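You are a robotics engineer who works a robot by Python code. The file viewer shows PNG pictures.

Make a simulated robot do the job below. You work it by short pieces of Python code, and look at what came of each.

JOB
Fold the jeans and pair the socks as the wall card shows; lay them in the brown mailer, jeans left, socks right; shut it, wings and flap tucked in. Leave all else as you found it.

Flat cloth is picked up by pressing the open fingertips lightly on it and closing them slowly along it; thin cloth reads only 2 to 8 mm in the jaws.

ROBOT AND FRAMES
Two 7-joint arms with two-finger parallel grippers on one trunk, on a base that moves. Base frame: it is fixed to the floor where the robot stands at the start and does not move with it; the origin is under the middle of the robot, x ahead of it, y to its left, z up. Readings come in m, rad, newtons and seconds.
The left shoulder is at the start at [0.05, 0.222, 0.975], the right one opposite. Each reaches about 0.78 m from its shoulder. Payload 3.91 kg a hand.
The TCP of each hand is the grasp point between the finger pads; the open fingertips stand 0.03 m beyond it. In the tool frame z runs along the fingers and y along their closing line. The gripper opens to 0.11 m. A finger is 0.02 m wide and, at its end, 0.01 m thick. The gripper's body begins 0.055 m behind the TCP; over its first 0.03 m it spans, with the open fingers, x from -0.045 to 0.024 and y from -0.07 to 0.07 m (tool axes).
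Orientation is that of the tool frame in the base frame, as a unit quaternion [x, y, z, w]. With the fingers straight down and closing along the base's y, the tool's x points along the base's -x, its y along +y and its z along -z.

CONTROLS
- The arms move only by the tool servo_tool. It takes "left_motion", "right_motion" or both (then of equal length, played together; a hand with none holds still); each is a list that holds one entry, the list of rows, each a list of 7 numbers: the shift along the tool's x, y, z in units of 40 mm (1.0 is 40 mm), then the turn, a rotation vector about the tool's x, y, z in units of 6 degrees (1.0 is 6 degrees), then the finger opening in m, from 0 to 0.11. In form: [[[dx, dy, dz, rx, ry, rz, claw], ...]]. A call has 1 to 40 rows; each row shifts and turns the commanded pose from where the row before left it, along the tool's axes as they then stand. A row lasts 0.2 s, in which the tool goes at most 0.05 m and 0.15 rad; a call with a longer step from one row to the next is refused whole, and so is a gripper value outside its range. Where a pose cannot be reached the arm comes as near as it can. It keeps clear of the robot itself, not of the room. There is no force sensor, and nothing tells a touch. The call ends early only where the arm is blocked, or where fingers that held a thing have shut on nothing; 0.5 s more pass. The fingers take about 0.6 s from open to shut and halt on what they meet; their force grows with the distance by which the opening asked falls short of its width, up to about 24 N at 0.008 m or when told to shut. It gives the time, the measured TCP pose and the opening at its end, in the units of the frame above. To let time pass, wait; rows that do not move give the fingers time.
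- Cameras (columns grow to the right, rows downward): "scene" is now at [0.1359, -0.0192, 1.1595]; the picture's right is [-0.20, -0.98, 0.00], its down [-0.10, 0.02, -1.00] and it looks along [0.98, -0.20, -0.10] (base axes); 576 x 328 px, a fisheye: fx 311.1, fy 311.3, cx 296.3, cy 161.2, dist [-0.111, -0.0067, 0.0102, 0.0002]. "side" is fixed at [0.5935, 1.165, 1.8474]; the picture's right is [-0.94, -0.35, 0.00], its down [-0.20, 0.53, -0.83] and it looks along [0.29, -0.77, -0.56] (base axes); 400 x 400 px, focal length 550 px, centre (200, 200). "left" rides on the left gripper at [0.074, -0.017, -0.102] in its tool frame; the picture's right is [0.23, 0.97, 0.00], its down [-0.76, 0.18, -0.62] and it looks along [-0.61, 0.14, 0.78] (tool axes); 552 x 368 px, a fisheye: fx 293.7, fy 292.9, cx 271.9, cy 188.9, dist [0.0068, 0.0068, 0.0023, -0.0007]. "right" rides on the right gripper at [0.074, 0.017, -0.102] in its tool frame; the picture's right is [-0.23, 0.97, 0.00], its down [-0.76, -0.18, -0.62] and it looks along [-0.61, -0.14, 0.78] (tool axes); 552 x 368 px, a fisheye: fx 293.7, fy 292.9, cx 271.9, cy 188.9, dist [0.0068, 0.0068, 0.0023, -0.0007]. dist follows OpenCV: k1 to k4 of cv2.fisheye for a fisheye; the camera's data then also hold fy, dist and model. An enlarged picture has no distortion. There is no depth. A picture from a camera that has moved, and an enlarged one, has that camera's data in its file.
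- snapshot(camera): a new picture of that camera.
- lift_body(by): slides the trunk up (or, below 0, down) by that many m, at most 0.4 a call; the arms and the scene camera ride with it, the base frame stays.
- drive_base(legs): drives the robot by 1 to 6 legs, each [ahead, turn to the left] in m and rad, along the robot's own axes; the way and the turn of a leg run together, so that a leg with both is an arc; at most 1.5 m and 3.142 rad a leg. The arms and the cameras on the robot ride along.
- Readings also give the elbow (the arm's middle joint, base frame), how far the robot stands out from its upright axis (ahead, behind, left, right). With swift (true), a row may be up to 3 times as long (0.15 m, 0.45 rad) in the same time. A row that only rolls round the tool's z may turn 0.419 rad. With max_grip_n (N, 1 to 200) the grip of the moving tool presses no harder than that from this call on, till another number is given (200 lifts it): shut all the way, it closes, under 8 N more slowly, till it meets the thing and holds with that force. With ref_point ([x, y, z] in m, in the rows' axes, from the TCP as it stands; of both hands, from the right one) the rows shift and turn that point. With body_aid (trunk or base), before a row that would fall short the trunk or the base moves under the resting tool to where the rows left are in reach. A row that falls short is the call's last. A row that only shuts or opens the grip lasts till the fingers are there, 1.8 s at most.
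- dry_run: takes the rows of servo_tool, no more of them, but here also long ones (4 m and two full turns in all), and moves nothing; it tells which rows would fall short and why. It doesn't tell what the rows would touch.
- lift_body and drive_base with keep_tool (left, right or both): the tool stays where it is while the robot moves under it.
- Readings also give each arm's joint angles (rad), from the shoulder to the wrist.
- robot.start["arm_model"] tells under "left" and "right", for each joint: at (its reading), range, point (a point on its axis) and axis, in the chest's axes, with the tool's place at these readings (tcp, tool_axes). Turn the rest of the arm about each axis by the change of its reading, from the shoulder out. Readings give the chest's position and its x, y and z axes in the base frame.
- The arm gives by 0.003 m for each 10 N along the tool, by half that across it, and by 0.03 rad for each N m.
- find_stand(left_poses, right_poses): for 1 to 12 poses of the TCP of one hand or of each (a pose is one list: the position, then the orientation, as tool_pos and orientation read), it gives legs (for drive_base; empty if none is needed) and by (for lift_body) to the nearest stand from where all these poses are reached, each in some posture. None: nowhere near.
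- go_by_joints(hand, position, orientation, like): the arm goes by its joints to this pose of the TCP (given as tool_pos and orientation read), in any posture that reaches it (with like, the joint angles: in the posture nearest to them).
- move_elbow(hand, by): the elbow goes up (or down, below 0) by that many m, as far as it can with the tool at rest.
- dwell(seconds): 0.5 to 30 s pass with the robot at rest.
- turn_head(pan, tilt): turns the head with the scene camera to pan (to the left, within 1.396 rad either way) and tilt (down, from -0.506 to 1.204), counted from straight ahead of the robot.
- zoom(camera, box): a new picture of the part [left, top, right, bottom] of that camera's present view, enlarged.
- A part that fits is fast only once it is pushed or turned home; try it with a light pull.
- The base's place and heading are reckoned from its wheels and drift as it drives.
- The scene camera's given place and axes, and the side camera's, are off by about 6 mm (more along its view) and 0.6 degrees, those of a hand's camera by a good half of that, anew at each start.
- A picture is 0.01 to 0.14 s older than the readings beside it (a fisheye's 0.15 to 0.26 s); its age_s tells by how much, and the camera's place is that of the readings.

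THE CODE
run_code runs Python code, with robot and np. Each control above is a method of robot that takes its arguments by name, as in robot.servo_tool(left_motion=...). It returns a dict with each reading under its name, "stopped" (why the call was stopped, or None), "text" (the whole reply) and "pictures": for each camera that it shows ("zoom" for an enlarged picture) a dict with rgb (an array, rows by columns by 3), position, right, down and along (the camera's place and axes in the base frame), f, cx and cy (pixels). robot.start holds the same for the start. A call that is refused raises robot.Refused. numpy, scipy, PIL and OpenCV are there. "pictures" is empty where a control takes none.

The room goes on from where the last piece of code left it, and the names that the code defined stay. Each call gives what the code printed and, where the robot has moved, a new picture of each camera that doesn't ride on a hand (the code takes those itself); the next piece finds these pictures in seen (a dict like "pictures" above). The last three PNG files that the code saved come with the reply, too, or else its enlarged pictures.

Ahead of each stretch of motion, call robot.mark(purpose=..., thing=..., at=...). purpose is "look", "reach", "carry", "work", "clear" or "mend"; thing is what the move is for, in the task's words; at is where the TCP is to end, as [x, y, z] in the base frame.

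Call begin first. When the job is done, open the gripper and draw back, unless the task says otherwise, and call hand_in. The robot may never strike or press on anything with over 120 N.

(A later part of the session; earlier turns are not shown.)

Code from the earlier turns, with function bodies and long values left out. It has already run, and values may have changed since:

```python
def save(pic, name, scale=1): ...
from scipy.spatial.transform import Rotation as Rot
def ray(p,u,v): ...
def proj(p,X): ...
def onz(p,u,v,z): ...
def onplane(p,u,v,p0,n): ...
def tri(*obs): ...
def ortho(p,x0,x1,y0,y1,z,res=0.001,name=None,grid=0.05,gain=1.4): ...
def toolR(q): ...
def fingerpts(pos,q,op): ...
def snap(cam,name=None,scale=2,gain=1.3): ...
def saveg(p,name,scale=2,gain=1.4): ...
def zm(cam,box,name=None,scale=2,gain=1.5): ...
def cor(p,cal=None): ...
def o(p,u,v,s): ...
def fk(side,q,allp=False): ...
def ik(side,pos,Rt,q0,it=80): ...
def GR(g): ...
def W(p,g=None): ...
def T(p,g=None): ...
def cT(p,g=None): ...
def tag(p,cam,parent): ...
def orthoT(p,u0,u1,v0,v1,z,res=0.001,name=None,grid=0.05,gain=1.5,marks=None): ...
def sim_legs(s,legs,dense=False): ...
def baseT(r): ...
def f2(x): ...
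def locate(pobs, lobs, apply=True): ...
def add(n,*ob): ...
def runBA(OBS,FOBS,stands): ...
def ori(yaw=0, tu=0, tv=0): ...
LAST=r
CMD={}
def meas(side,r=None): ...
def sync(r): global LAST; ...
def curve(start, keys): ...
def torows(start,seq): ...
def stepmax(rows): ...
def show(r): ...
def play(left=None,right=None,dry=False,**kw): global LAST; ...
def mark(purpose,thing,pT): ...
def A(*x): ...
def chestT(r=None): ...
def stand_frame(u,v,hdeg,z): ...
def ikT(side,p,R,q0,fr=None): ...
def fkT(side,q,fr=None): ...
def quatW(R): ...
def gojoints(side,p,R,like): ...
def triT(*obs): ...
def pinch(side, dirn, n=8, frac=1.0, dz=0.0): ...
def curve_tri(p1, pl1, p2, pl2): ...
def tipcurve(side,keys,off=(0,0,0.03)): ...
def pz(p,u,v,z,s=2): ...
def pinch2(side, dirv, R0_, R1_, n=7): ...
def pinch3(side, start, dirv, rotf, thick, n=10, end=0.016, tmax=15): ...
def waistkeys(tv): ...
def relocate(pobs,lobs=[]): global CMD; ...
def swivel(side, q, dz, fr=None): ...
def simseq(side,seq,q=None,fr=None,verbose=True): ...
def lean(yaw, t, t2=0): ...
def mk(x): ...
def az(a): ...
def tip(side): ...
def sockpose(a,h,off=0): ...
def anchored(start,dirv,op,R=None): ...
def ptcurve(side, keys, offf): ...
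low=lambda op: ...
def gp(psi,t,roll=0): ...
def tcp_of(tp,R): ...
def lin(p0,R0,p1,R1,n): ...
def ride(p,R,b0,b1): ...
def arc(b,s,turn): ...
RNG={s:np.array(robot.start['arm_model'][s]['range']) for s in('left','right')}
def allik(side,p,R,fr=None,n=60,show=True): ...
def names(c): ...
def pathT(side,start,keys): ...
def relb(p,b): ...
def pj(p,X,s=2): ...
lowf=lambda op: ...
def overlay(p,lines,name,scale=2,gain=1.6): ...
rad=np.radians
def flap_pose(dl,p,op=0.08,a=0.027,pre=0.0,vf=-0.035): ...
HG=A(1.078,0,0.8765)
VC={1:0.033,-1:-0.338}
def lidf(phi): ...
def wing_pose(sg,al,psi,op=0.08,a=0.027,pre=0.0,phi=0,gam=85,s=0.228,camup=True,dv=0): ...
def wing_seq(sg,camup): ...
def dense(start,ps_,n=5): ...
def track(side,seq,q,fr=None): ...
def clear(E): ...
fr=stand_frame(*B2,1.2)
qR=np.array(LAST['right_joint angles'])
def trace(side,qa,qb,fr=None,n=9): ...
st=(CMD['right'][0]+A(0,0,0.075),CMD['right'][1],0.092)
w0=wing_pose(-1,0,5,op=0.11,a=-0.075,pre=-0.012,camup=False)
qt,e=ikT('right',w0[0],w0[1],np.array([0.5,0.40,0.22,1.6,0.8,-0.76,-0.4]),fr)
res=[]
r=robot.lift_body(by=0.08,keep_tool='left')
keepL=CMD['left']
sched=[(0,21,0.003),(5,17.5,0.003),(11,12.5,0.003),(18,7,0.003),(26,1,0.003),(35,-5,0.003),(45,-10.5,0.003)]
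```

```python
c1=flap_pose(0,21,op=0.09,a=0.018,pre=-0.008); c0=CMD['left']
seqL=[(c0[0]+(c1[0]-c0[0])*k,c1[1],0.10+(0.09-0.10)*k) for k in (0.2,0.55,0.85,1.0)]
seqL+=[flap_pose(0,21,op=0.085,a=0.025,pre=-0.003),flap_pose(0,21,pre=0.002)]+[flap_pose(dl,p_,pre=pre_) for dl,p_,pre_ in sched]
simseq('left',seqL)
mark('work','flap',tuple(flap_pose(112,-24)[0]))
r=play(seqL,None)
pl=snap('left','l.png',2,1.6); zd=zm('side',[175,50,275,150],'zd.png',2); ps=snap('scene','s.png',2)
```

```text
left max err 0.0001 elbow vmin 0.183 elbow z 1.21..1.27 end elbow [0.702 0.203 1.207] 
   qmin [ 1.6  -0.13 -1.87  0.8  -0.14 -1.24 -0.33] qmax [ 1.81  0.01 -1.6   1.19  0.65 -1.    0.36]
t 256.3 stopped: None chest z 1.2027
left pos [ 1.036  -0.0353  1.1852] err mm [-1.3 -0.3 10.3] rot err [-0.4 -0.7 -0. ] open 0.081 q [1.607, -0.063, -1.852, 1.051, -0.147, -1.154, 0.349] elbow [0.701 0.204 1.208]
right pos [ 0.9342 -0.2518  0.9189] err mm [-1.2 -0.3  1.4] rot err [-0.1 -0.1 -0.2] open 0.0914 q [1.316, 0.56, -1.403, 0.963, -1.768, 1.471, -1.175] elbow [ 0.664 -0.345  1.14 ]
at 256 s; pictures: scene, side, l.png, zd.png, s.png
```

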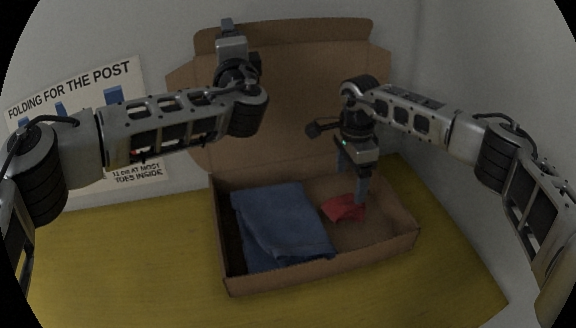

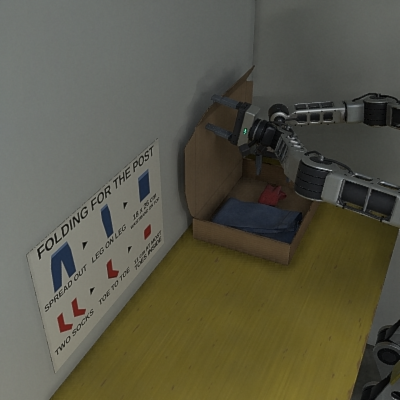

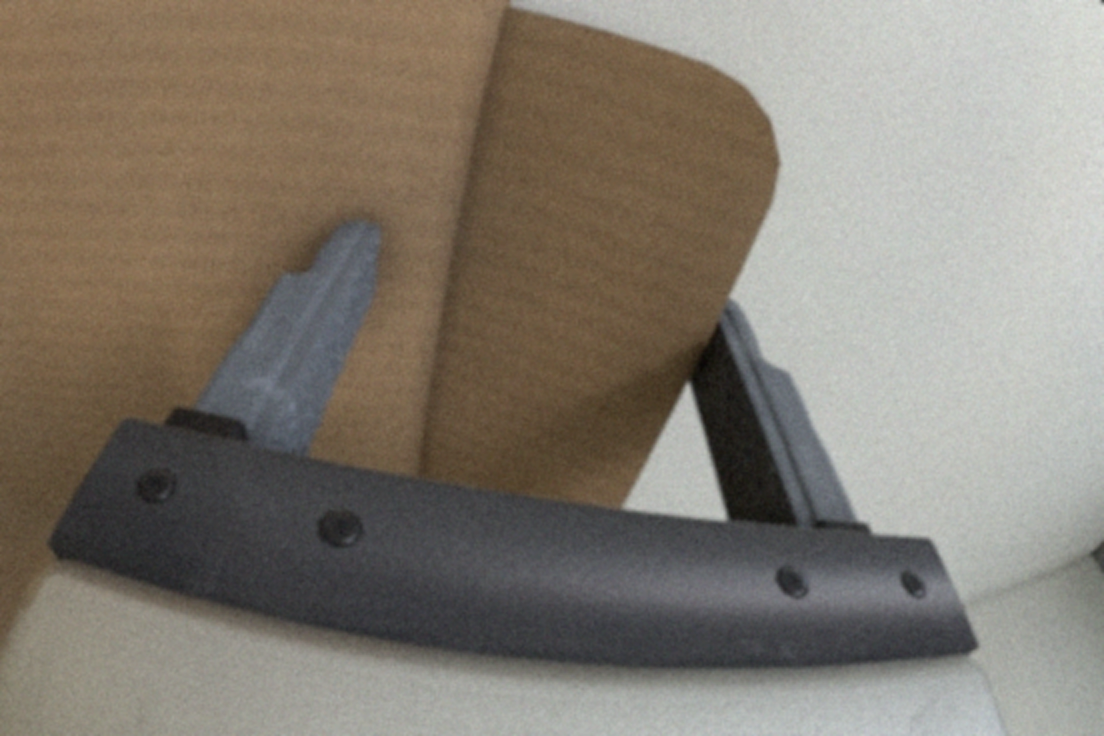

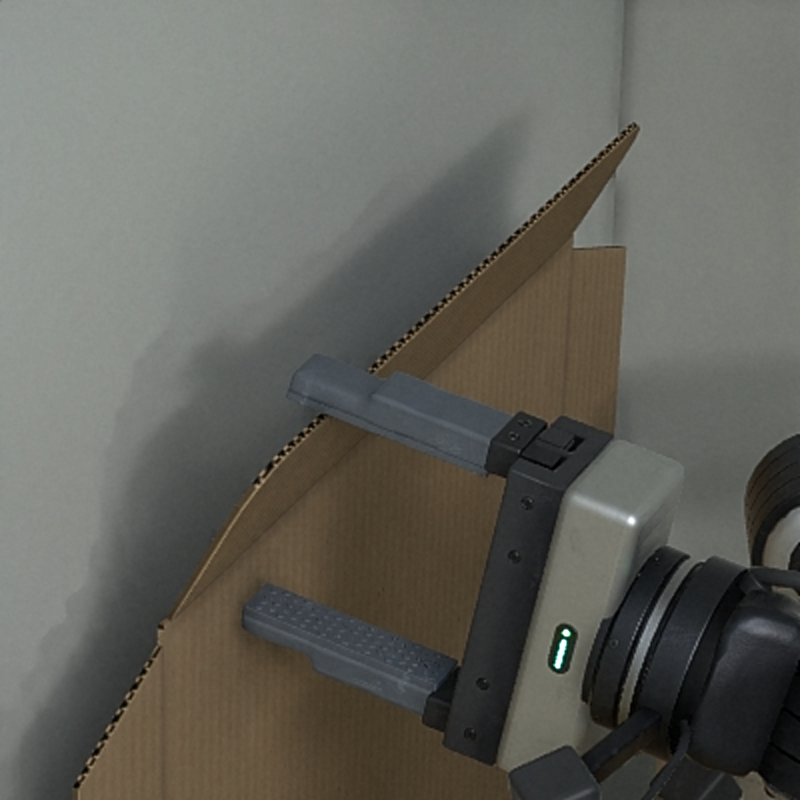

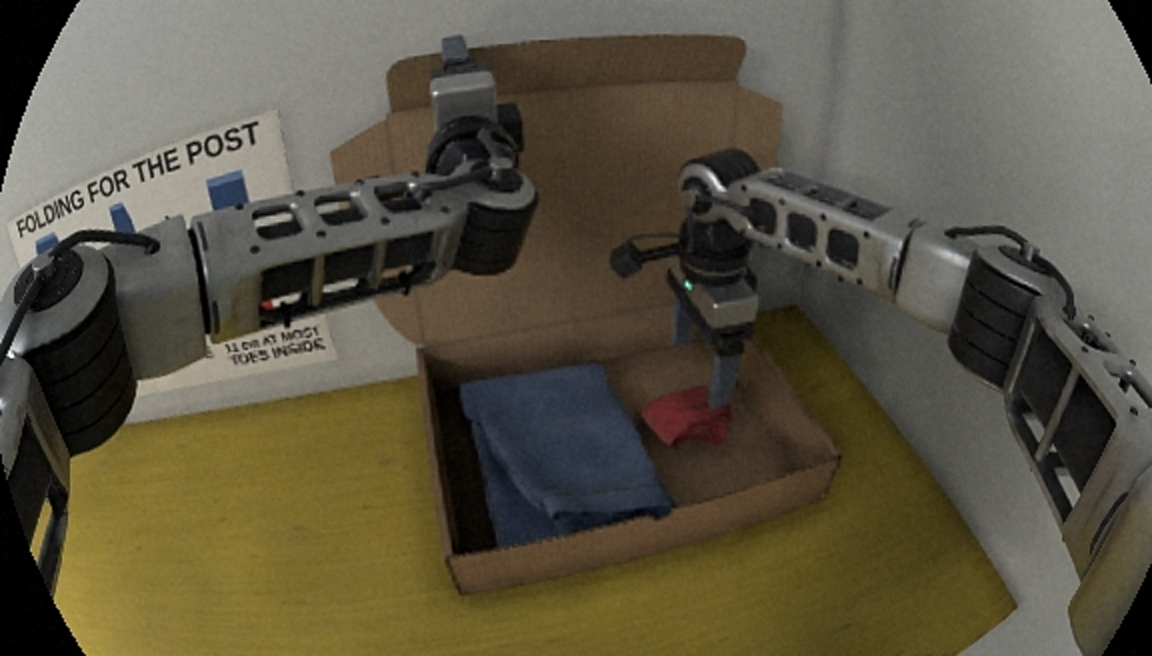

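```python
print(LAST['chest axes'],LAST['chest position'],LAST['robot x, y, heading'],LAST['trunk travel left (down, up)'])
qn=np.array(LAST['left_joint angles']); qc,e=ikT('left',CMD['left'][0],CMD['left'][1],qn.copy()); print('dq',(qn-qc).round(4),e)
p_,R_,P_=fkT('left',qn); print('fk',p_.round(4),meas('left')[0].round(4))
J=np.array([(fkT('left',qn+1e-4*np.eye(7)[i])[0]-p_)/1e-4 for i in range(7)]); print('dz/dq',J[:,2].round(3))
print('rot err base',np.degrees((meas('left')[1]*CMD['left'][1].inv()).as_rotvec()).round(2))
print(LAST['text'][:1500])
```

```text
[[0.9981, -0.0621, 0.0018], [0.0621, 0.9981, 0.0], [-0.0018, 0.0001, 1.0]] [0.402, -0.024, 1.2027] [0.4026, -0.0253, -0.064] [-0.445, 0.037]
dq [ 0.0134  0.0012  0.0071  0.0094  0.0012 -0.0057 -0.0027] 9.784273076344573e-05
fk [ 1.0356 -0.0364  1.1843] [ 1.036  -0.0353  1.1852]
dz/dq [ 0.63   0.011  0.239 -0.106 -0.16  -0.063  0.   ]
rot err base [-0.43 -0.65 -0.02]
time_s: 256.3
left_tool_pos: [1.0779, -0.1221, 1.1852]
left_orientation: [0.462, 0.436, 0.526, 0.566]
left_opening: 0.081
left_joint angles: [1.607, -0.063, -1.852, 1.051, -0.147, -1.154, 0.349]
left_elbow: [0.76, 0.139, 1.208]
right_tool_pos: [0.9619, -0.3313, 0.9189]
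right_orientation: [0.73, 0.684, 0.001, 0.003]
right_opening: 0.0914
right_joint angles: [1.316, 0.56, -1.403, 0.963, -1.768, 1.471, -1.175]
right_elbow: [0.686, -0.406, 1.14]
left joints allow a turn about the tool's z of: [3.84, -3.316]
trunk travel left (down, up): [-0.445, 0.037]
robot x, y, heading: [0.4026, -0.0253, -0.064]
stands out: [0.72, 0.29, 0.29, 0.43]
chest position: [0.402, -0.024, 1.2027]
chest axes: [[0.9981, -0.0621, 0.0018], [0.0621, 0.9981, 0.0], [-0.0018, 0.0001, 1.0]]
head pan, tilt: [-0.279, 0.658]
at 256 s; pictures: none, as the robot has not moved
```

```python
sched2=[(53,-12),(62,-13.5),(72,-15),(82,-16.5),(92,-18),(101,-19.5),(109,-21),(114,-22),(116,-22)]
seqL=[flap_pose(dl,p_,a=0.026,pre=0.004) for dl,p_ in sched2]
simseq('left',seqL)
r=play(seqL,None)
print(LAST['chest axes'][0])
pl=snap('left','l.png',2,1.6); zd=zm('side',[175,50,275,150],'zd.png',2); ps=snap('scene','s.png',2)
```

```text
left max err 0.0001 elbow vmin 0.172 elbow z 1.14..1.20 end elbow [0.688 0.172 1.143] 
   qmin [ 1.39 -0.17 -2.02  0.79 -0.46 -1.26  0.38] qmax [ 1.58 -0.06 -1.88  1.07 -0.19 -1.18  0.65]
t 258.5 stopped: None chest z 1.2041
left pos [ 1.0311 -0.0353  1.1042] err mm [ 0.3 -0.3  4.1] rot err [-0.3 -0.3  0.1] open 0.0814 q [1.396, -0.178, -2.021, 0.796, -0.454, -1.243, 0.651] elbow [0.69  0.171 1.145]
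right pos [ 0.9349 -0.2517  0.9186] err mm [-0.5 -0.2  1.1] rot err [0. 0. 0.] open 0.0914 q [1.314, 0.559, -1.403, 0.962, -1.768, 1.47, -1.175] elbow [ 0.664 -0.345  1.141]
[0.9981, -0.062, 0.0008]
at 258 s; pictures: scene, side, l.png, zd.png, s.png
```

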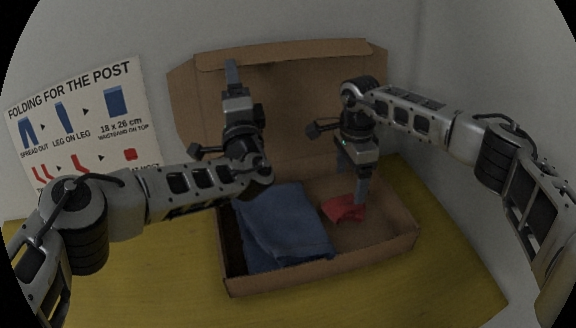

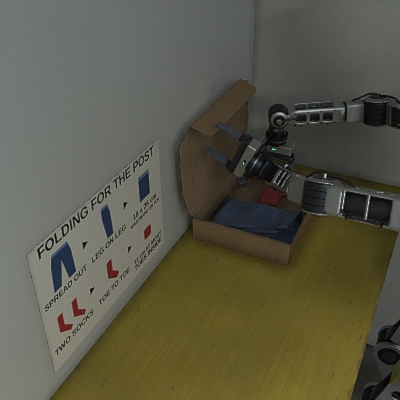

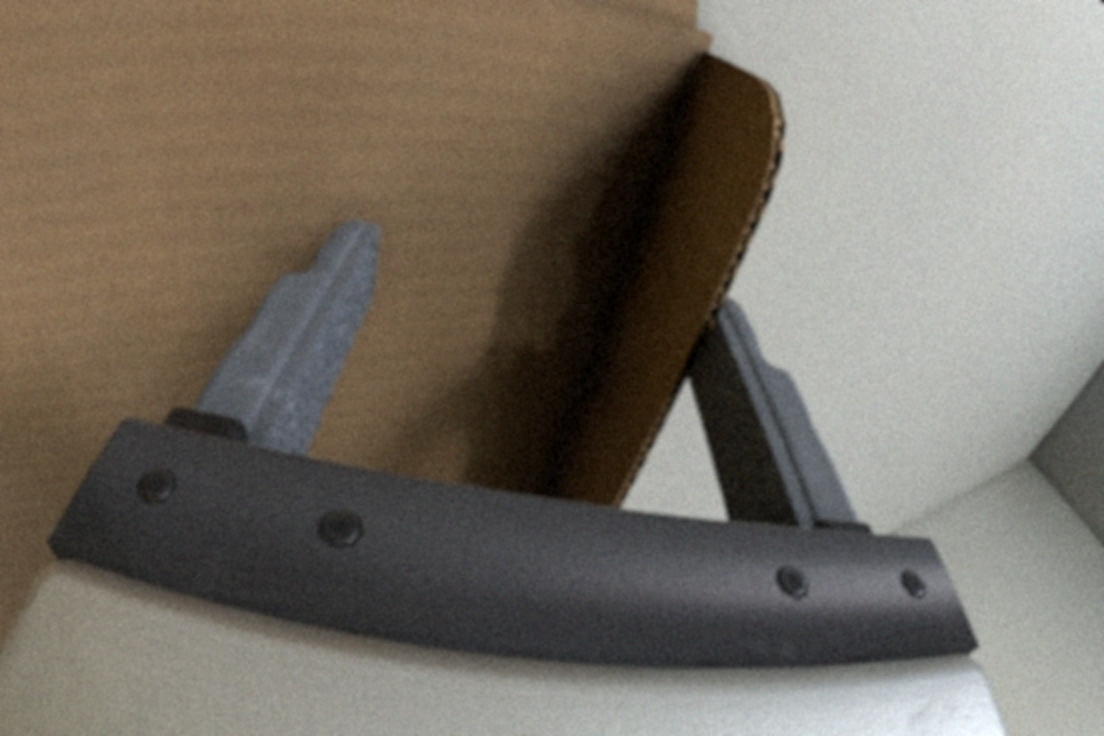

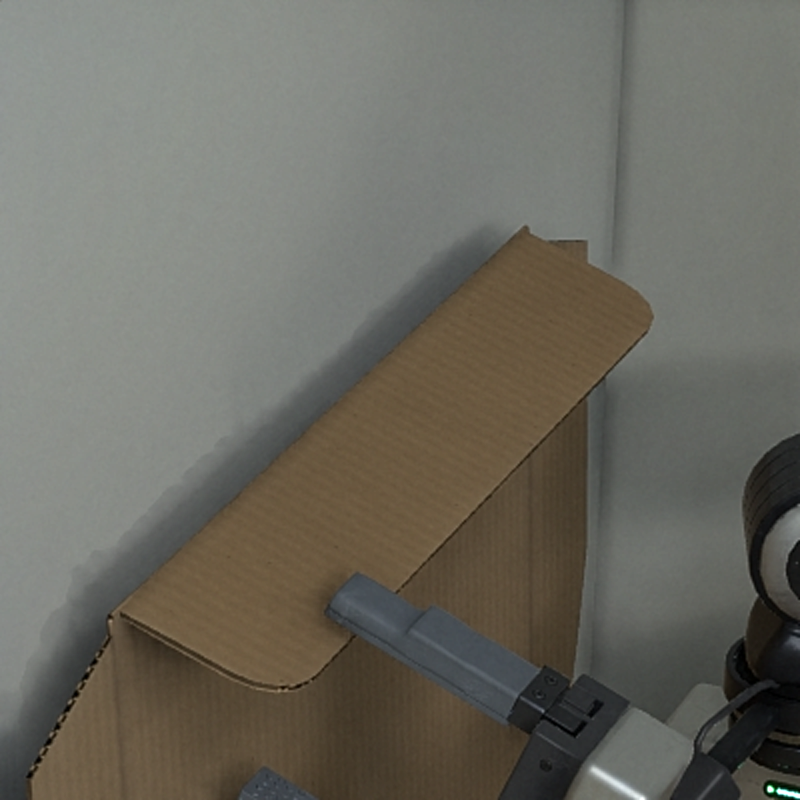

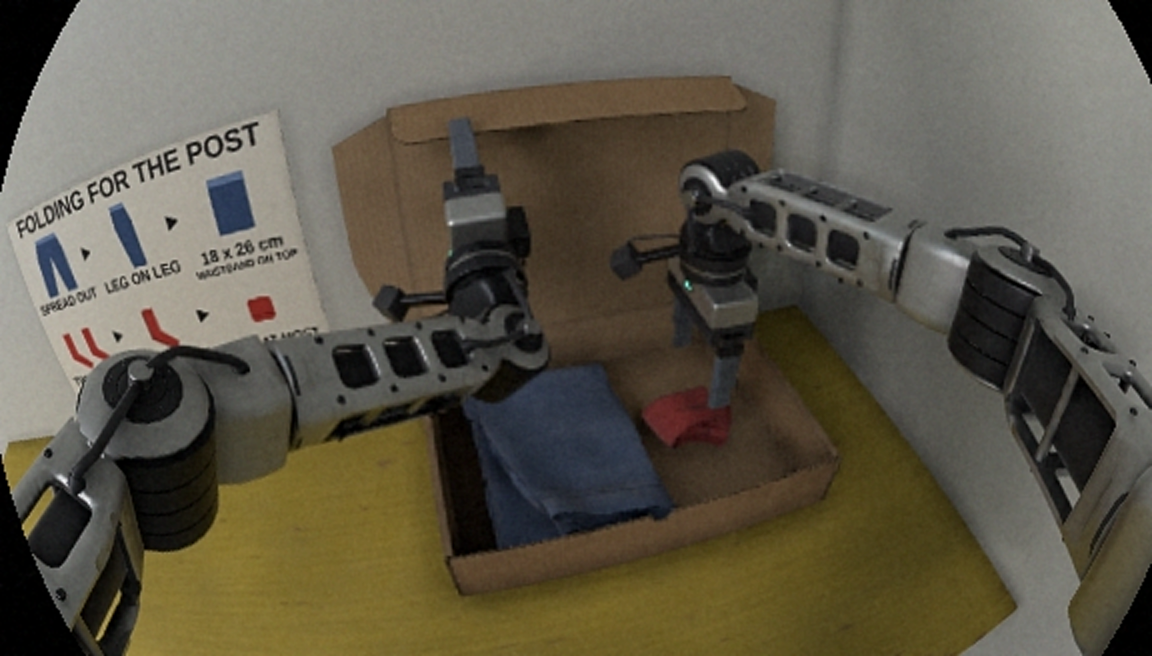

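```python
seqL=[flap_pose(dl,p_,a=a_,pre=0.0,op=op_) for dl,p_,a_,op_ in [(112,-20,0.026,0.083),(101,-16,0.026,0.087),(88,-12,0.025,0.091),(77,-8,0.022,0.095),(71,-6,0.018,0.098)]]
r=play(seqL,None)
pl=snap('left','l.png',2,1.6); zd=zm('side',[175,50,275,150],'zd.png',2); ps=snap('scene','s.png',2)
```

```text
t 260.5 stopped: None chest z 1.2042
left pos [ 1.0102 -0.0354  1.1438] err mm [ 0.9 -0.4  0.9] rot err [-0.1 -0.4 -0.4] open 0.0984 q [1.559, -0.01, -1.845, 1.208, -0.126, -1.243, 0.318] elbow [0.703 0.219 1.195]
right pos [ 0.9351 -0.2519  0.9183] err mm [-0.3 -0.4  0.8] rot err [0. 0. 0.] open 0.0914 q [1.314, 0.559, -1.403, 0.962, -1.768, 1.47, -1.175] elbow [ 0.664 -0.345  1.141]
at 261 s; pictures: scene, side, l.png, zd.png, s.png
```

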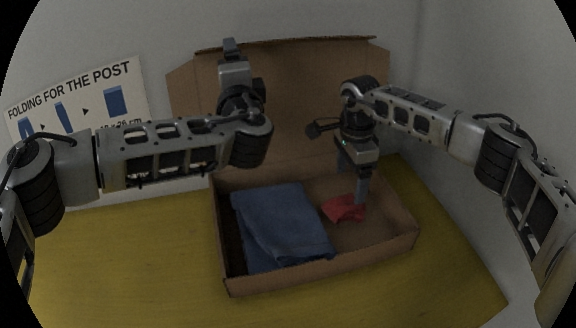

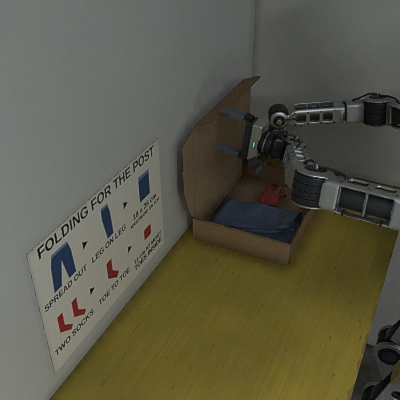

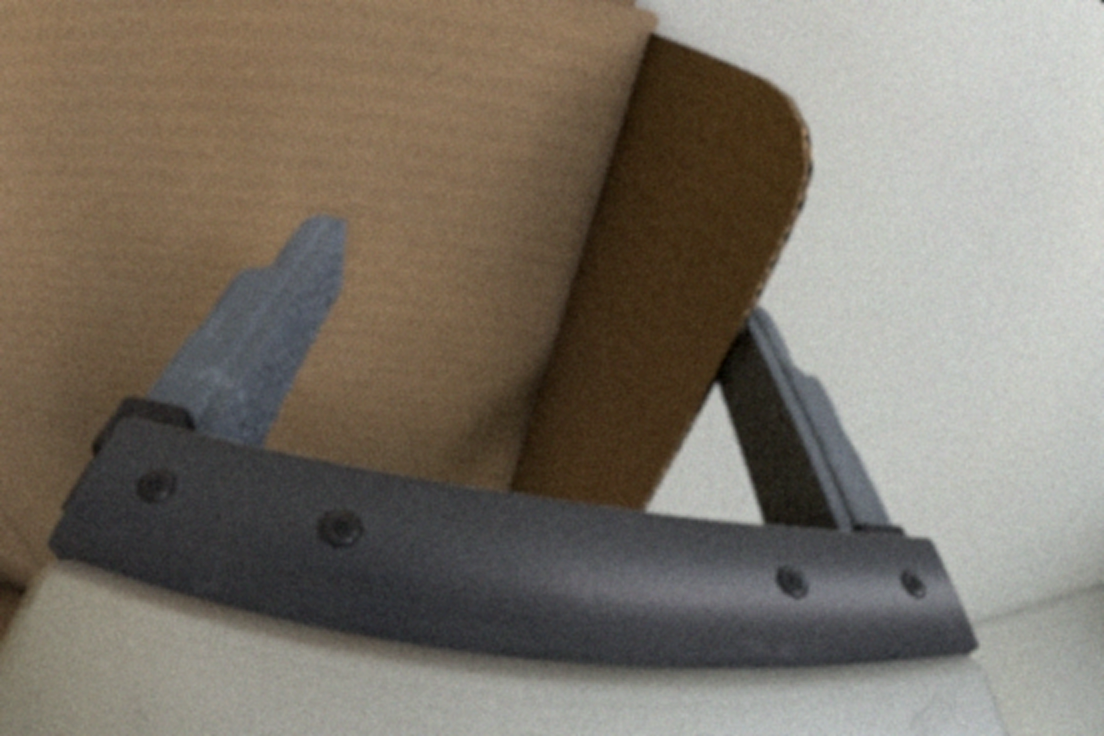

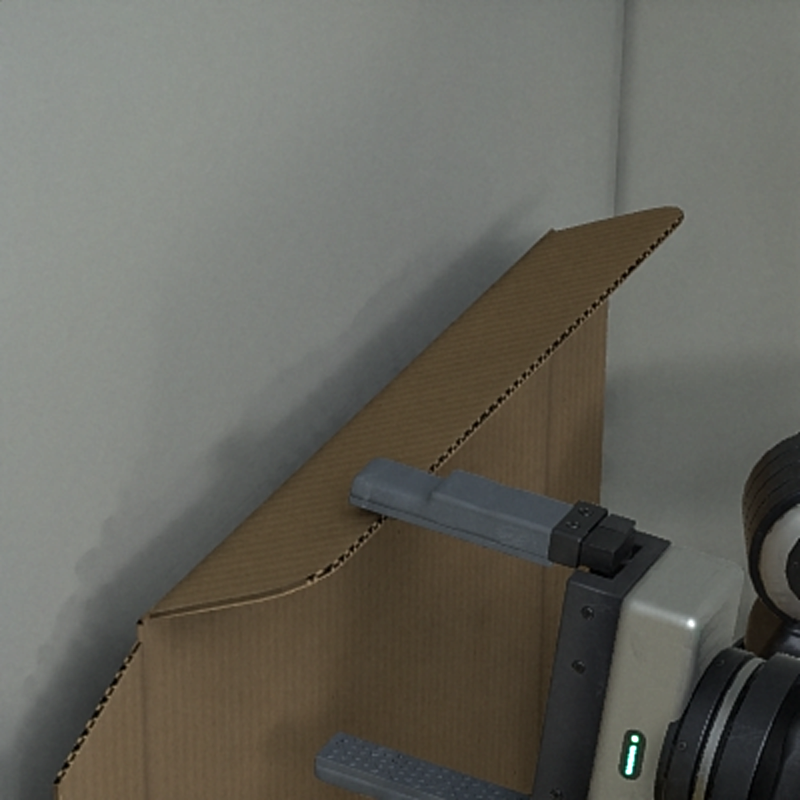

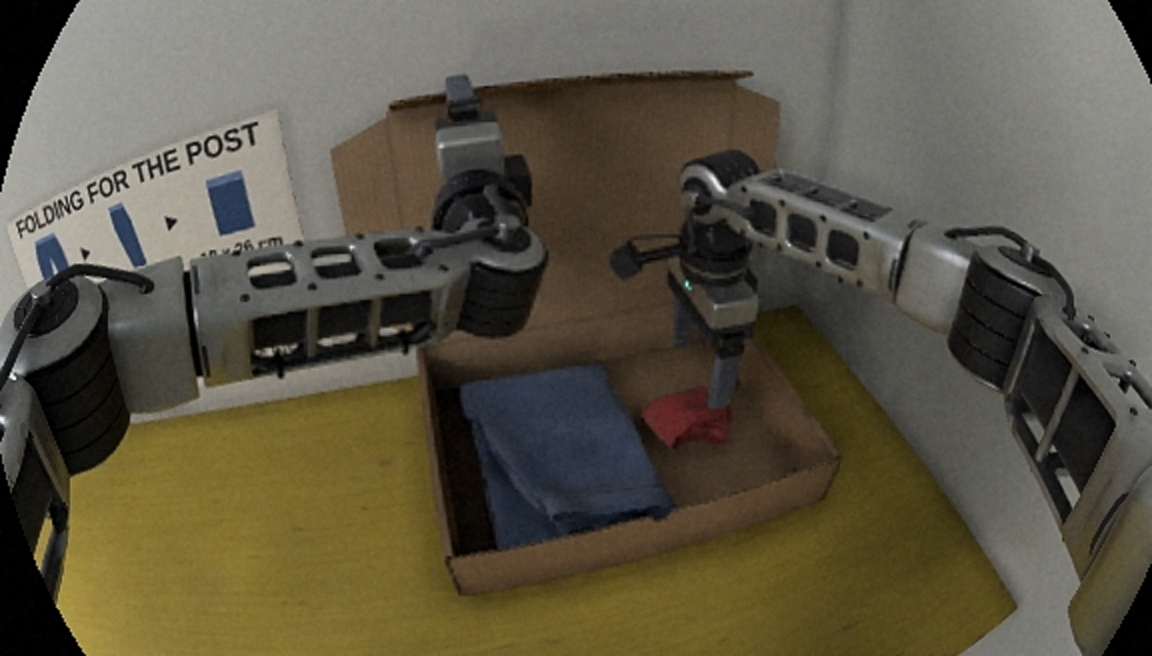

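```python
def flap2(dl,phi,p,op,r_=0.05,vf=-0.035):
    es,en=lidf(phi); C=HG+0.2935*es+A(0,vf,0); th=rad(dl+phi); d_=A(-np.sin(th),0,np.cos(th)); n_=A(np.cos(th),0,np.sin(th)); R_=gp(0,90-p)
    U_=C+r_*d_+0.0015*n_ if dl+phi+p>=90 else C+0.066*d_+0.0015*n_+(0.066-r_)*R_.apply([0,0,1])
    return (U_-R_.apply([0,op/2,0.03]),R_,op)
down=[(80,-1.3,-6,0.092),(94,-2.8,-6,0.084),(109,-4.8,-6,0.076),(122,-6.4,-6,0.068),(133,-7,-5,0.062),(141,-7,-5,0.058),(145,-7,-5,0.058)]
seqL=[flap2(*x_) for x_ in down]
for s_ in seqL: print((s_[0]+s_[1].apply([0,s_[2]/2,0.03])).round(4),(s_[0]+s_[1].apply([0,-s_[2]/2-0.01,0.03])).round(4))
simseq('left',seqL)
r=play(seqL,None)
pl=snap('left','l.png',2,1.6); zd=zm('side',[165,60,265,160],'zd.png',2)
U_=meas('left')[0]+meas('left')[1].apply([0,meas('left')[2]/2,0.03]); print(U_)
```

```text
[ 1.0361 -0.035   1.186 ] [ 1.0468 -0.035   1.0846]
[ 1.0422 -0.035   1.1714] [ 1.0521 -0.035   1.078 ]
[ 1.0537 -0.035   1.1582] [ 1.0627 -0.035   1.0726]
[ 1.065  -0.035   1.1479] [ 1.0731 -0.035   1.0703]
[ 1.0724 -0.035   1.1396] [ 1.0787 -0.035   1.0679]
[ 1.0768 -0.035   1.1342] [ 1.0827 -0.035   1.0664]
[ 1.0792 -0.035   1.1317] [ 1.0851 -0.035   1.0639]
left max err 0.0002 elbow vmin 0.186 elbow z 1.17..1.19 end elbow [0.696 0.186 1.166] 
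   qmin [ 1.46 -0.12 -1.88  0.88 -0.17 -1.24  0.32] qmax [ 1.55 -0.02 -1.85  1.2  -0.13 -1.06  0.4 ]
t 262.2 stopped: None chest z 1.203
left pos [ 1.0504 -0.0352  1.1021] err mm [-1.4 -0.2  1.9] rot err [-0.4 -0.5  0. ] open 0.0585 q [1.47, -0.126, -1.897, 0.881, -0.169, -1.066, 0.415] elbow [0.697 0.186 1.167]
right pos [ 0.9345 -0.2517  0.9187] err mm [-0.9 -0.3  1.2] rot err [0. 0. 0.] open 0.0914 q [1.316, 0.56, -1.403, 0.963, -1.768, 1.471, -1.175] elbow [ 0.663 -0.345  1.14 ]
[ 1.0775 -0.035   1.1341]
at 262 s; pictures: scene, side, l.png, zd.png
```

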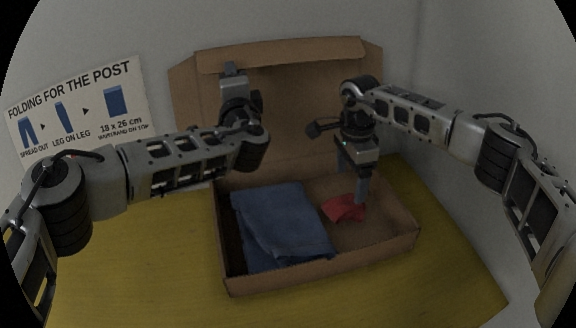

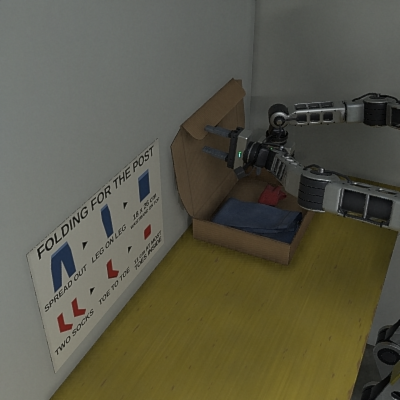

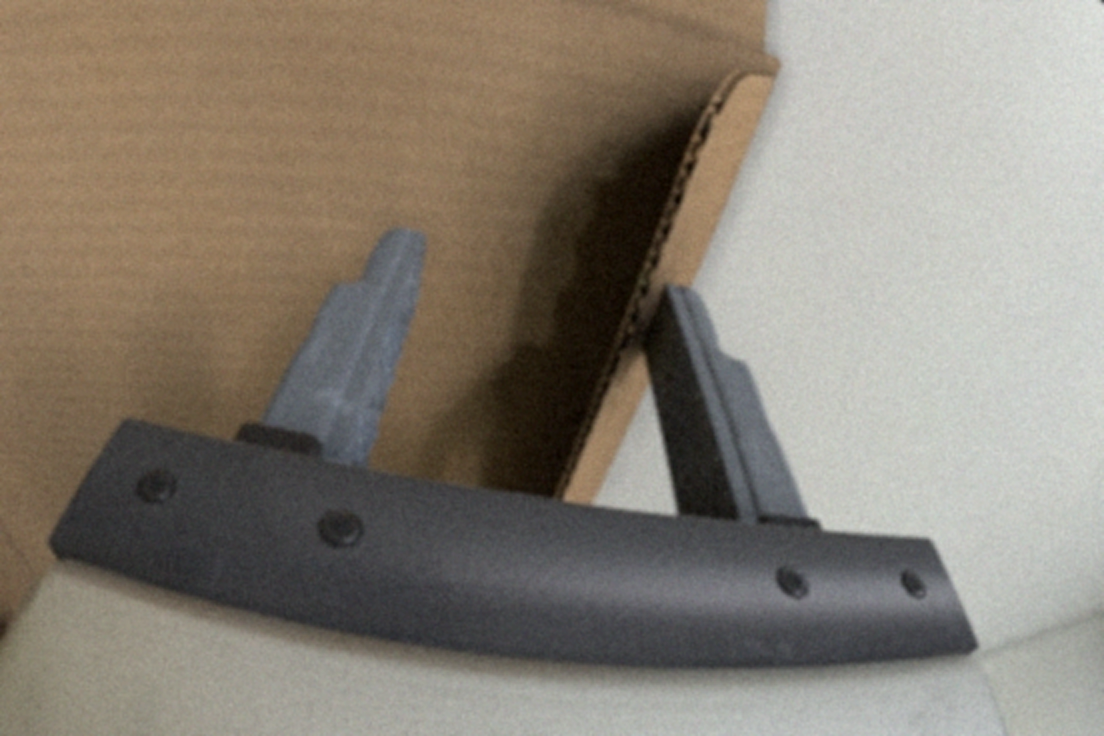

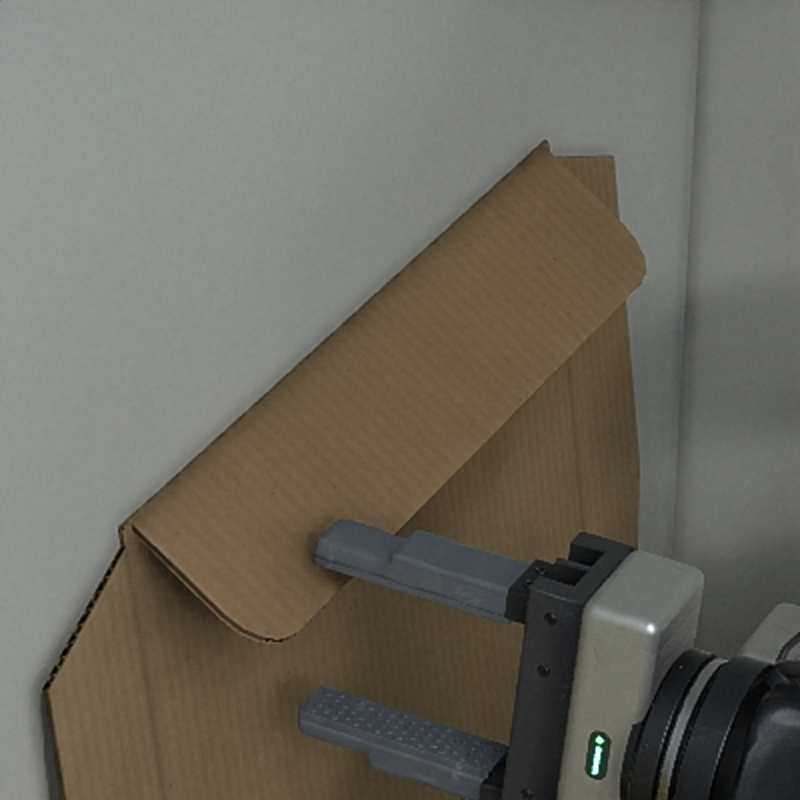

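```python
from scipy.optimize import least_squares
WO=[(0.004,0.014),(0.018,0.026),(0.045,0.039),(0.085,0.053),(0.125,0.0645),(0.265,0.0645),(0.287,0)]
def lidmodel(phi,dl,aL=0,aR=0,off=(0,0,0)):
    es,en=lidf(phi); th=rad(dl+phi); d_=A(-np.sin(th),0,np.cos(th))
    P=lambda s,v:HG+s*es+A(0,v,0)
    L={'crease':[P(0.2945,0.034),P(0.2945,-0.338)],'edge':[P(0.2935,0.0)+0.066*d_,P(0.2935,-0.305)+0.066*d_],
       'cl':[P(0,0.033),P(0.2945,0.033)],'cr':[P(0,-0.338),P(0.2945,-0.338)]}
    for sg,al,n in((1,aL,'wl'),(-1,aR,'wr')):
        w=np.cos(rad(al))*A(0,sg,0)+np.sin(rad(al))*en; L[n]=[P(s,VC[sg])+d*w for s,d in WO]
    L['rim']=[A(1.079,0.045,0.8754),A(0.7795,0.045,0.8754),A(0.7795,-0.3545,0.875),A(1.079,-0.3545,0.875)]
    L['foot']=[A(1.079,0.045,0.802),A(0.7795,0.045,0.802),A(0.7795,-0.3545,0.802)]
    c=A(0.93,-0.155,0); Rz=Rot.from_euler('z',off[2],degrees=True)
    return {k:[Rz.apply(x-c)+c+A(off[0],off[1],0) for x in v] for k,v in L.items()}
def dline(p,L,px):
    pts=proj(cT(p),np.linspace(L[0],L[1],60))*2; i=np.argmin(np.linalg.norm(pts-px,axis=1)); i=min(max(i,1),58)
    t_=pts[i+1]-pts[i-1]; t_/=np.linalg.norm(t_); d=np.array(px)-pts[i]; return d[0]*t_[1]-d[1]*t_[0]
def fitflap(p,cre,edge,x0):
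    f_=lambda x:[dline(p,lidmodel(*x)['crease'],c) for c in cre]+[dline(p,lidmodel(*x)['edge'],c) for c in edge]
    s=least_squares(f_,x0,diff_step=1e-3); return s.x.round(1),s.fun.round(1)
print(fitflap(zd,[(130,524),(546,146)],[(305,622),(625,301)],[-7,140]))
overlay(zd,list(lidmodel(-7,139).values()),'zd.png',2,1.5)
```

```text
(array([ -7.8, 146. ]), array([ 0.3, -0.4,  1. , -1.2]))
at 262 s; pictures: zd.png
```

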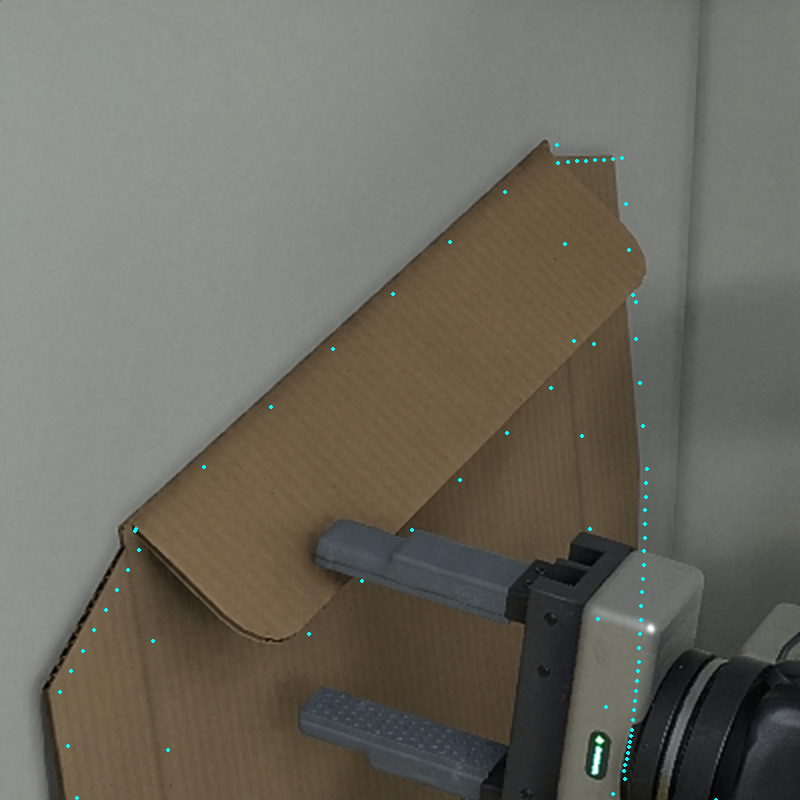

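```python
SW=0.22
def wing2(sg,al,Rt,op,a=0.027,pre=0.0,phi=0,s=SW):
    """outer pad on the wing's edge (or its tip on the wing's face); Rt is the tool's orientation in T"""
    es,en=lidf(phi); vv=A(0,sg,0); al_=rad(al)
    w=np.cos(al_)*vv+np.sin(al_)*en; no=np.sin(al_)*vv-np.cos(al_)*en
    y=Rt.apply([0,1,0]); yo=y*np.sign(y@vv); z=Rt.apply([0,0,1]); K=HG+s*es+A(0,VC[sg],0)+0.0015*no
    zh=z-(z@es)*es; zh/=np.linalg.norm(zh)
    U_=K+(0.0645-a)*w if yo@w<=1e-6 else K+0.0645*w+a*zh
    return (U_-(op/2+pre)*yo-0.03*z,Rt,op)
RL=lambda psi,t=85: gp(-psi,t,-90)
RR=lambda psi,t=85: gp(psi,t,90)
def nullmove(side,q,pose,dz,fr=None):
    q=q.copy(); z0=fkT(side,q,fr)[2][3][2]
    for it in range(200):
        p_,R_,P_=fkT(side,q,fr)
        if (P_[3][2]-z0)*np.sign(dz)>=abs(dz): break
        J=[];Je=[]
        for i in range(7):
            p2,R2,P2=fkT(side,q+1e-5*np.eye(7)[i],fr); J.append(np.r_[p2-p_,(R2*R_.inv()).as_rotvec()]/1e-5); Je.append((P2[3][2]-P_[3][2])/1e-5)
        n=np.linalg.svd(np.array(J).T)[2][-1]; n*=np.sign(n@np.array(Je))*np.sign(dz)
        q,_=ikT(side,pose[0],pose[1],q+0.03*n,fr)
    return q
foldsch=[(0,21,21),(4,18,18),(9,14,14),(15,11,11),(24,9,11),(34,7,11),(45,5,12),(57,3,12),(70,1,13),(83,-2,14),(93,-5,15),(99,-8,15)]
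def foldrows(sg,t=85): return [wing2(sg,al,RL(pl_) if sg>0 else RR(pr_,t),0.08,pre=0.002) for al,pl_,pr_ in foldsch]
def lowrows(sg,phis,t=85,t0=85):
    return [wing2(1,99,RL(-8),0.002,phi=f_) if sg>0 else wing2(-1,99,RR(15,t0+(t-t0)*f_/50),0.06,phi=f_,pre=0.002) for f_ in phis]
for t0,t1 in [(85,85),(72,85),(72,92)]:
  preR=wing2(-1,0,RR(12,t0),0.10,a=-0.035,pre=-0.012)
  s1=pathT('right',CMD['right'],[(5,A(0.96,-0.27,0.97),gp(3,22,25),0.1),(16,preR[0]+preR[1].apply([0,0,0.03]),preR[1],0.1)])
  for dz0 in (0,-0.04,-0.06):
    q_=np.array(LAST['right_joint angles'])
    if dz0: q_=nullmove('right',q_,CMD['right'],dz0)
    Q1,E1,e1,_=track('right',s1,q_)
    Q,E,er,Wr=track('right',dense(preR,foldrows(-1,t0)+lowrows(-1,[10,20,30,40,50],t1,t0),2),Q1[-1])
    mm=lambda Q:np.minimum(Q-RNG['right'][:,0],RNG['right'][:,1]-Q).min().round(2)
    print(t0,t1,dz0,'transit',np.round(clear(E1),3),e1.max().round(3),mm(Q1),'work',np.round(clear(E),3),er.max().round(3),mm(Q),'q5',Q[:,4].min().round(2),'q6',Q[:,5].min().round(2),E1[-1].round(2),E[-1].round(2))
```

```text
85 85 0 transit [-0.02   0.247] 0.0 0.55 work [-0.005  0.172] 0.0 0.14 q5 -2.73 q6 -0.43 [ 0.54 -0.46  1.12] [ 0.39 -0.43  1.01]
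85 85 -0.04 transit [0.016 0.165] 0.0 0.38 work [0.022 0.138] 0.0 0.51 q5 -2.35 q6 0.17 [ 0.54 -0.41  1.04] [ 0.38 -0.42  1.  ]
85 85 -0.06 transit [0.057 0.126] 0.0 0.3 work [0.092 0.083] 0.0 0.55 q5 -2.24 q6 0.44 [ 0.57 -0.36  1.  ] [ 0.38 -0.35  0.95]
72 85 0 transit [-0.015  0.267] 0.0 0.55 work [-0.037  0.178] 0.0 0.03 q5 -2.83 q6 0.12 [ 0.55 -0.46  1.14] [ 0.39 -0.44  1.02]
72 85 -0.04 transit [0.022 0.188] 0.0 0.38 work [0.006 0.159] 0.0 0.4 q5 -2.46 q6 0.15 [ 0.56 -0.42  1.06] [ 0.38 -0.43  1.  ]
72 85 -0.06 transit [0.062 0.152] 0.0 0.3 work [0.081 0.09 ] 0.0 0.51 q5 -2.35 q6 0.41 [ 0.58 -0.37  1.03] [ 0.38 -0.36  0.95]
72 92 0 transit [-0.015  0.267] 0.0 0.55 work [-0.032  0.162] 0.0 0.03 q5 -2.83 q6 -0.03 [ 0.55 -0.46  1.14] [ 0.38 -0.42  0.99]
72 92 -0.04 transit [0.022 0.188] 0.0 0.38 work [0.011 0.151] 0.0 0.41 q5 -2.45 q6 -0.04 [ 0.56 -0.42  1.06] [ 0.38 -0.42  1.  ]
72 92 -0.06 transit [0.062 0.152] 0.0 0.3 work [0.07  0.088] 0.0 0.51 q5 -2.35 q6 0.19 [ 0.58 -0.37  1.03] [ 0.38 -0.38  0.96]
at 262 s; pictures: none, as the robot has not moved
```

```python
mark('reach','wings',(1.01,-0.36,1.10))
keepL,keepR=CMD['left'],CMD['right']
r=robot.move_elbow(hand='right',by=-0.06); LAST.update({k:v for k,v in r.items() if k!='pictures'}); print(r['stopped'],T(np.array(r['right_elbow'])),r['right_joint angles'],meas('right')[0]-keepR[0],meas('left')[0]-keepL[0])
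preR=wing2(-1,0,RR(12),0.10,a=-0.035,pre=-0.012); preL=wing2(1,0,RL(14),0.10,a=-0.035,pre=-0.012)
tp_=lambda c:c[0]+c[1].apply([0,0,0.03])
up=[flap2(*x_) for x_ in [(137,-7,-5,0.06),(123,-6,-5,0.066),(108,-4,-4,0.074),(94,-2,-3,0.082),(82,-0.5,-1,0.09)]]
s2=pathT('left',up[-1],[(3,A(0.985,-0.028,1.152),gp(-1,89,-10),0.095),(9,A(0.965,0.025,1.125),gp(-8,86,-55),0.10),(16,tp_(preL),preL[1],0.10)])
seqL=up+s2
seqR=tipcurve('right',[(6,A(0.955,-0.265,0.965),gp(3,24,25),0.10),(13,A(0.975,-0.31,1.05),gp(8,58,60),0.10),(21,tp_(preR),preR[1],0.10)])
for side,sq in(('left',seqL),('right',seqR)):
    Q,E,er,Wr=track(side,sq,np.array(LAST[side+'_joint angles'])); print(side,np.round(clear(E),3),er.max(),Q[-1].round(2))
for s_ in seqL[4:]: print((s_[0]+s_[1].apply([0,s_[2]/2,0.03])).round(3),(s_[0]+s_[1].apply([0,-s_[2]/2,0.03])).round(3))
play(seqL,seqR,dry=True)
```

```text
None [ 0.6551 -0.3182  1.081 ] [1.061, 0.443, -0.78, 0.96, -2.265, 1.705, -1.288] [-0.0009 -0.0006  0.0008] [-0.001  -0.0002  0.0014]
left [0.635 0.231] 8.462194998157684e-05 [ 1.19  0.47 -1.33  1.56 -0.16 -0.8   1.41]
right [0.042 0.135] 0.00015375283177416 [ 0.58  0.61  0.01  1.39 -1.99  0.61 -0.54]
[ 1.032 -0.035  1.182] [ 1.033 -0.035  1.092]
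[ 1.021 -0.033  1.186] [ 1.022 -0.035  1.095]
[ 1.    -0.027  1.194] [ 1.    -0.036  1.102]
[ 0.986 -0.02   1.199] [ 0.984 -0.036  1.105]
[ 0.981 -0.01   1.197] [ 0.978 -0.036  1.104]
[0.977 0.004 1.191] [ 0.972 -0.033  1.102]
[0.975 0.021 1.183] [ 0.966 -0.03   1.1  ]
[0.973 0.037 1.173] [ 0.962 -0.025  1.098]
[0.972 0.053 1.163] [ 0.959 -0.02   1.097]
[0.973 0.065 1.154] [ 0.957 -0.015  1.096]
[0.978 0.076 1.144] [ 0.96  -0.01   1.096]
[0.989 0.087 1.134] [ 0.969 -0.004  1.096]
[1.004 0.097 1.123] [0.983 0.003 1.096]
[1.019 0.105 1.113] [0.997 0.009 1.096]
[1.034 0.112 1.104] [1.01  0.015 1.097]
[1.044 0.116 1.099] [1.02  0.019 1.097]
[1.048 0.118 1.097] [1.024 0.021 1.096]
{'left_motion': (np.float64(0.023), np.float64(0.152)), 'right_motion': (np.float64(0.0167), np.float64(0.127))}
every row is in reach
at 264 s; pictures: scene, side
```

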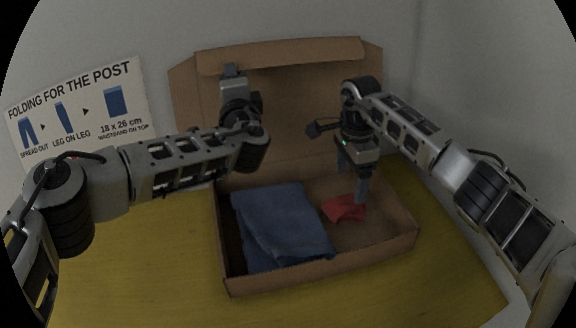

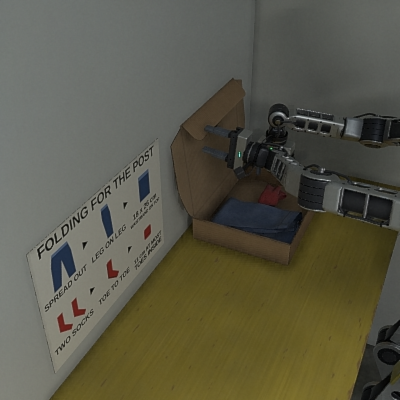

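```python
s2=pathT('left',up[-1],[(3,A(0.985,-0.028,1.152),gp(-1,89,-12),0.095),(9,A(0.965,0.025,1.125),gp(-8,86,-52),0.10),(16,tp_(preL),preL[1],0.10)])
seqL=up+s2
print(max((seqL[i][1].inv()*seqL[i+1][1]).magnitude() for i in range(len(seqL)-1)))
r=play(seqL,seqR)
ps=snap('scene','s.png',2); zd=zm('side',[160,55,290,185],'zd.png',2); pl=snap('left','l.png',2,1.6); pr=snap('right','r.png',2,1.5)
Lm=list(lidmodel(0,90).values())
overlay(zd,Lm,'zd.png',2,1.5); overlay(pl,Lm,'l.png'); overlay(pr,Lm,'r.png')
```

```text
0.12885868855791133
t 268.6 stopped: None chest z 1.2034
left pos [1.0088 0.0755 1.0988] err mm [ 1.4 -0.8 -0.3] rot err [-0.1  0.1  0.1] open 0.0995 q [1.194, 0.471, -1.333, 1.559, -0.162, -0.803, 1.415] elbow [0.662 0.359 1.107]
right pos [ 1.0084 -0.3801  1.0997] err mm [ 0.3 -1.3  0.6] rot err [-0.2  0.3 -0.1] open 0.1006 q [0.579, 0.602, 0.03, 1.389, -2.005, 0.63, -0.546] elbow [ 0.56  -0.373  1.009]
at 269 s; pictures: scene, side, zd.png, l.png, r.png
```

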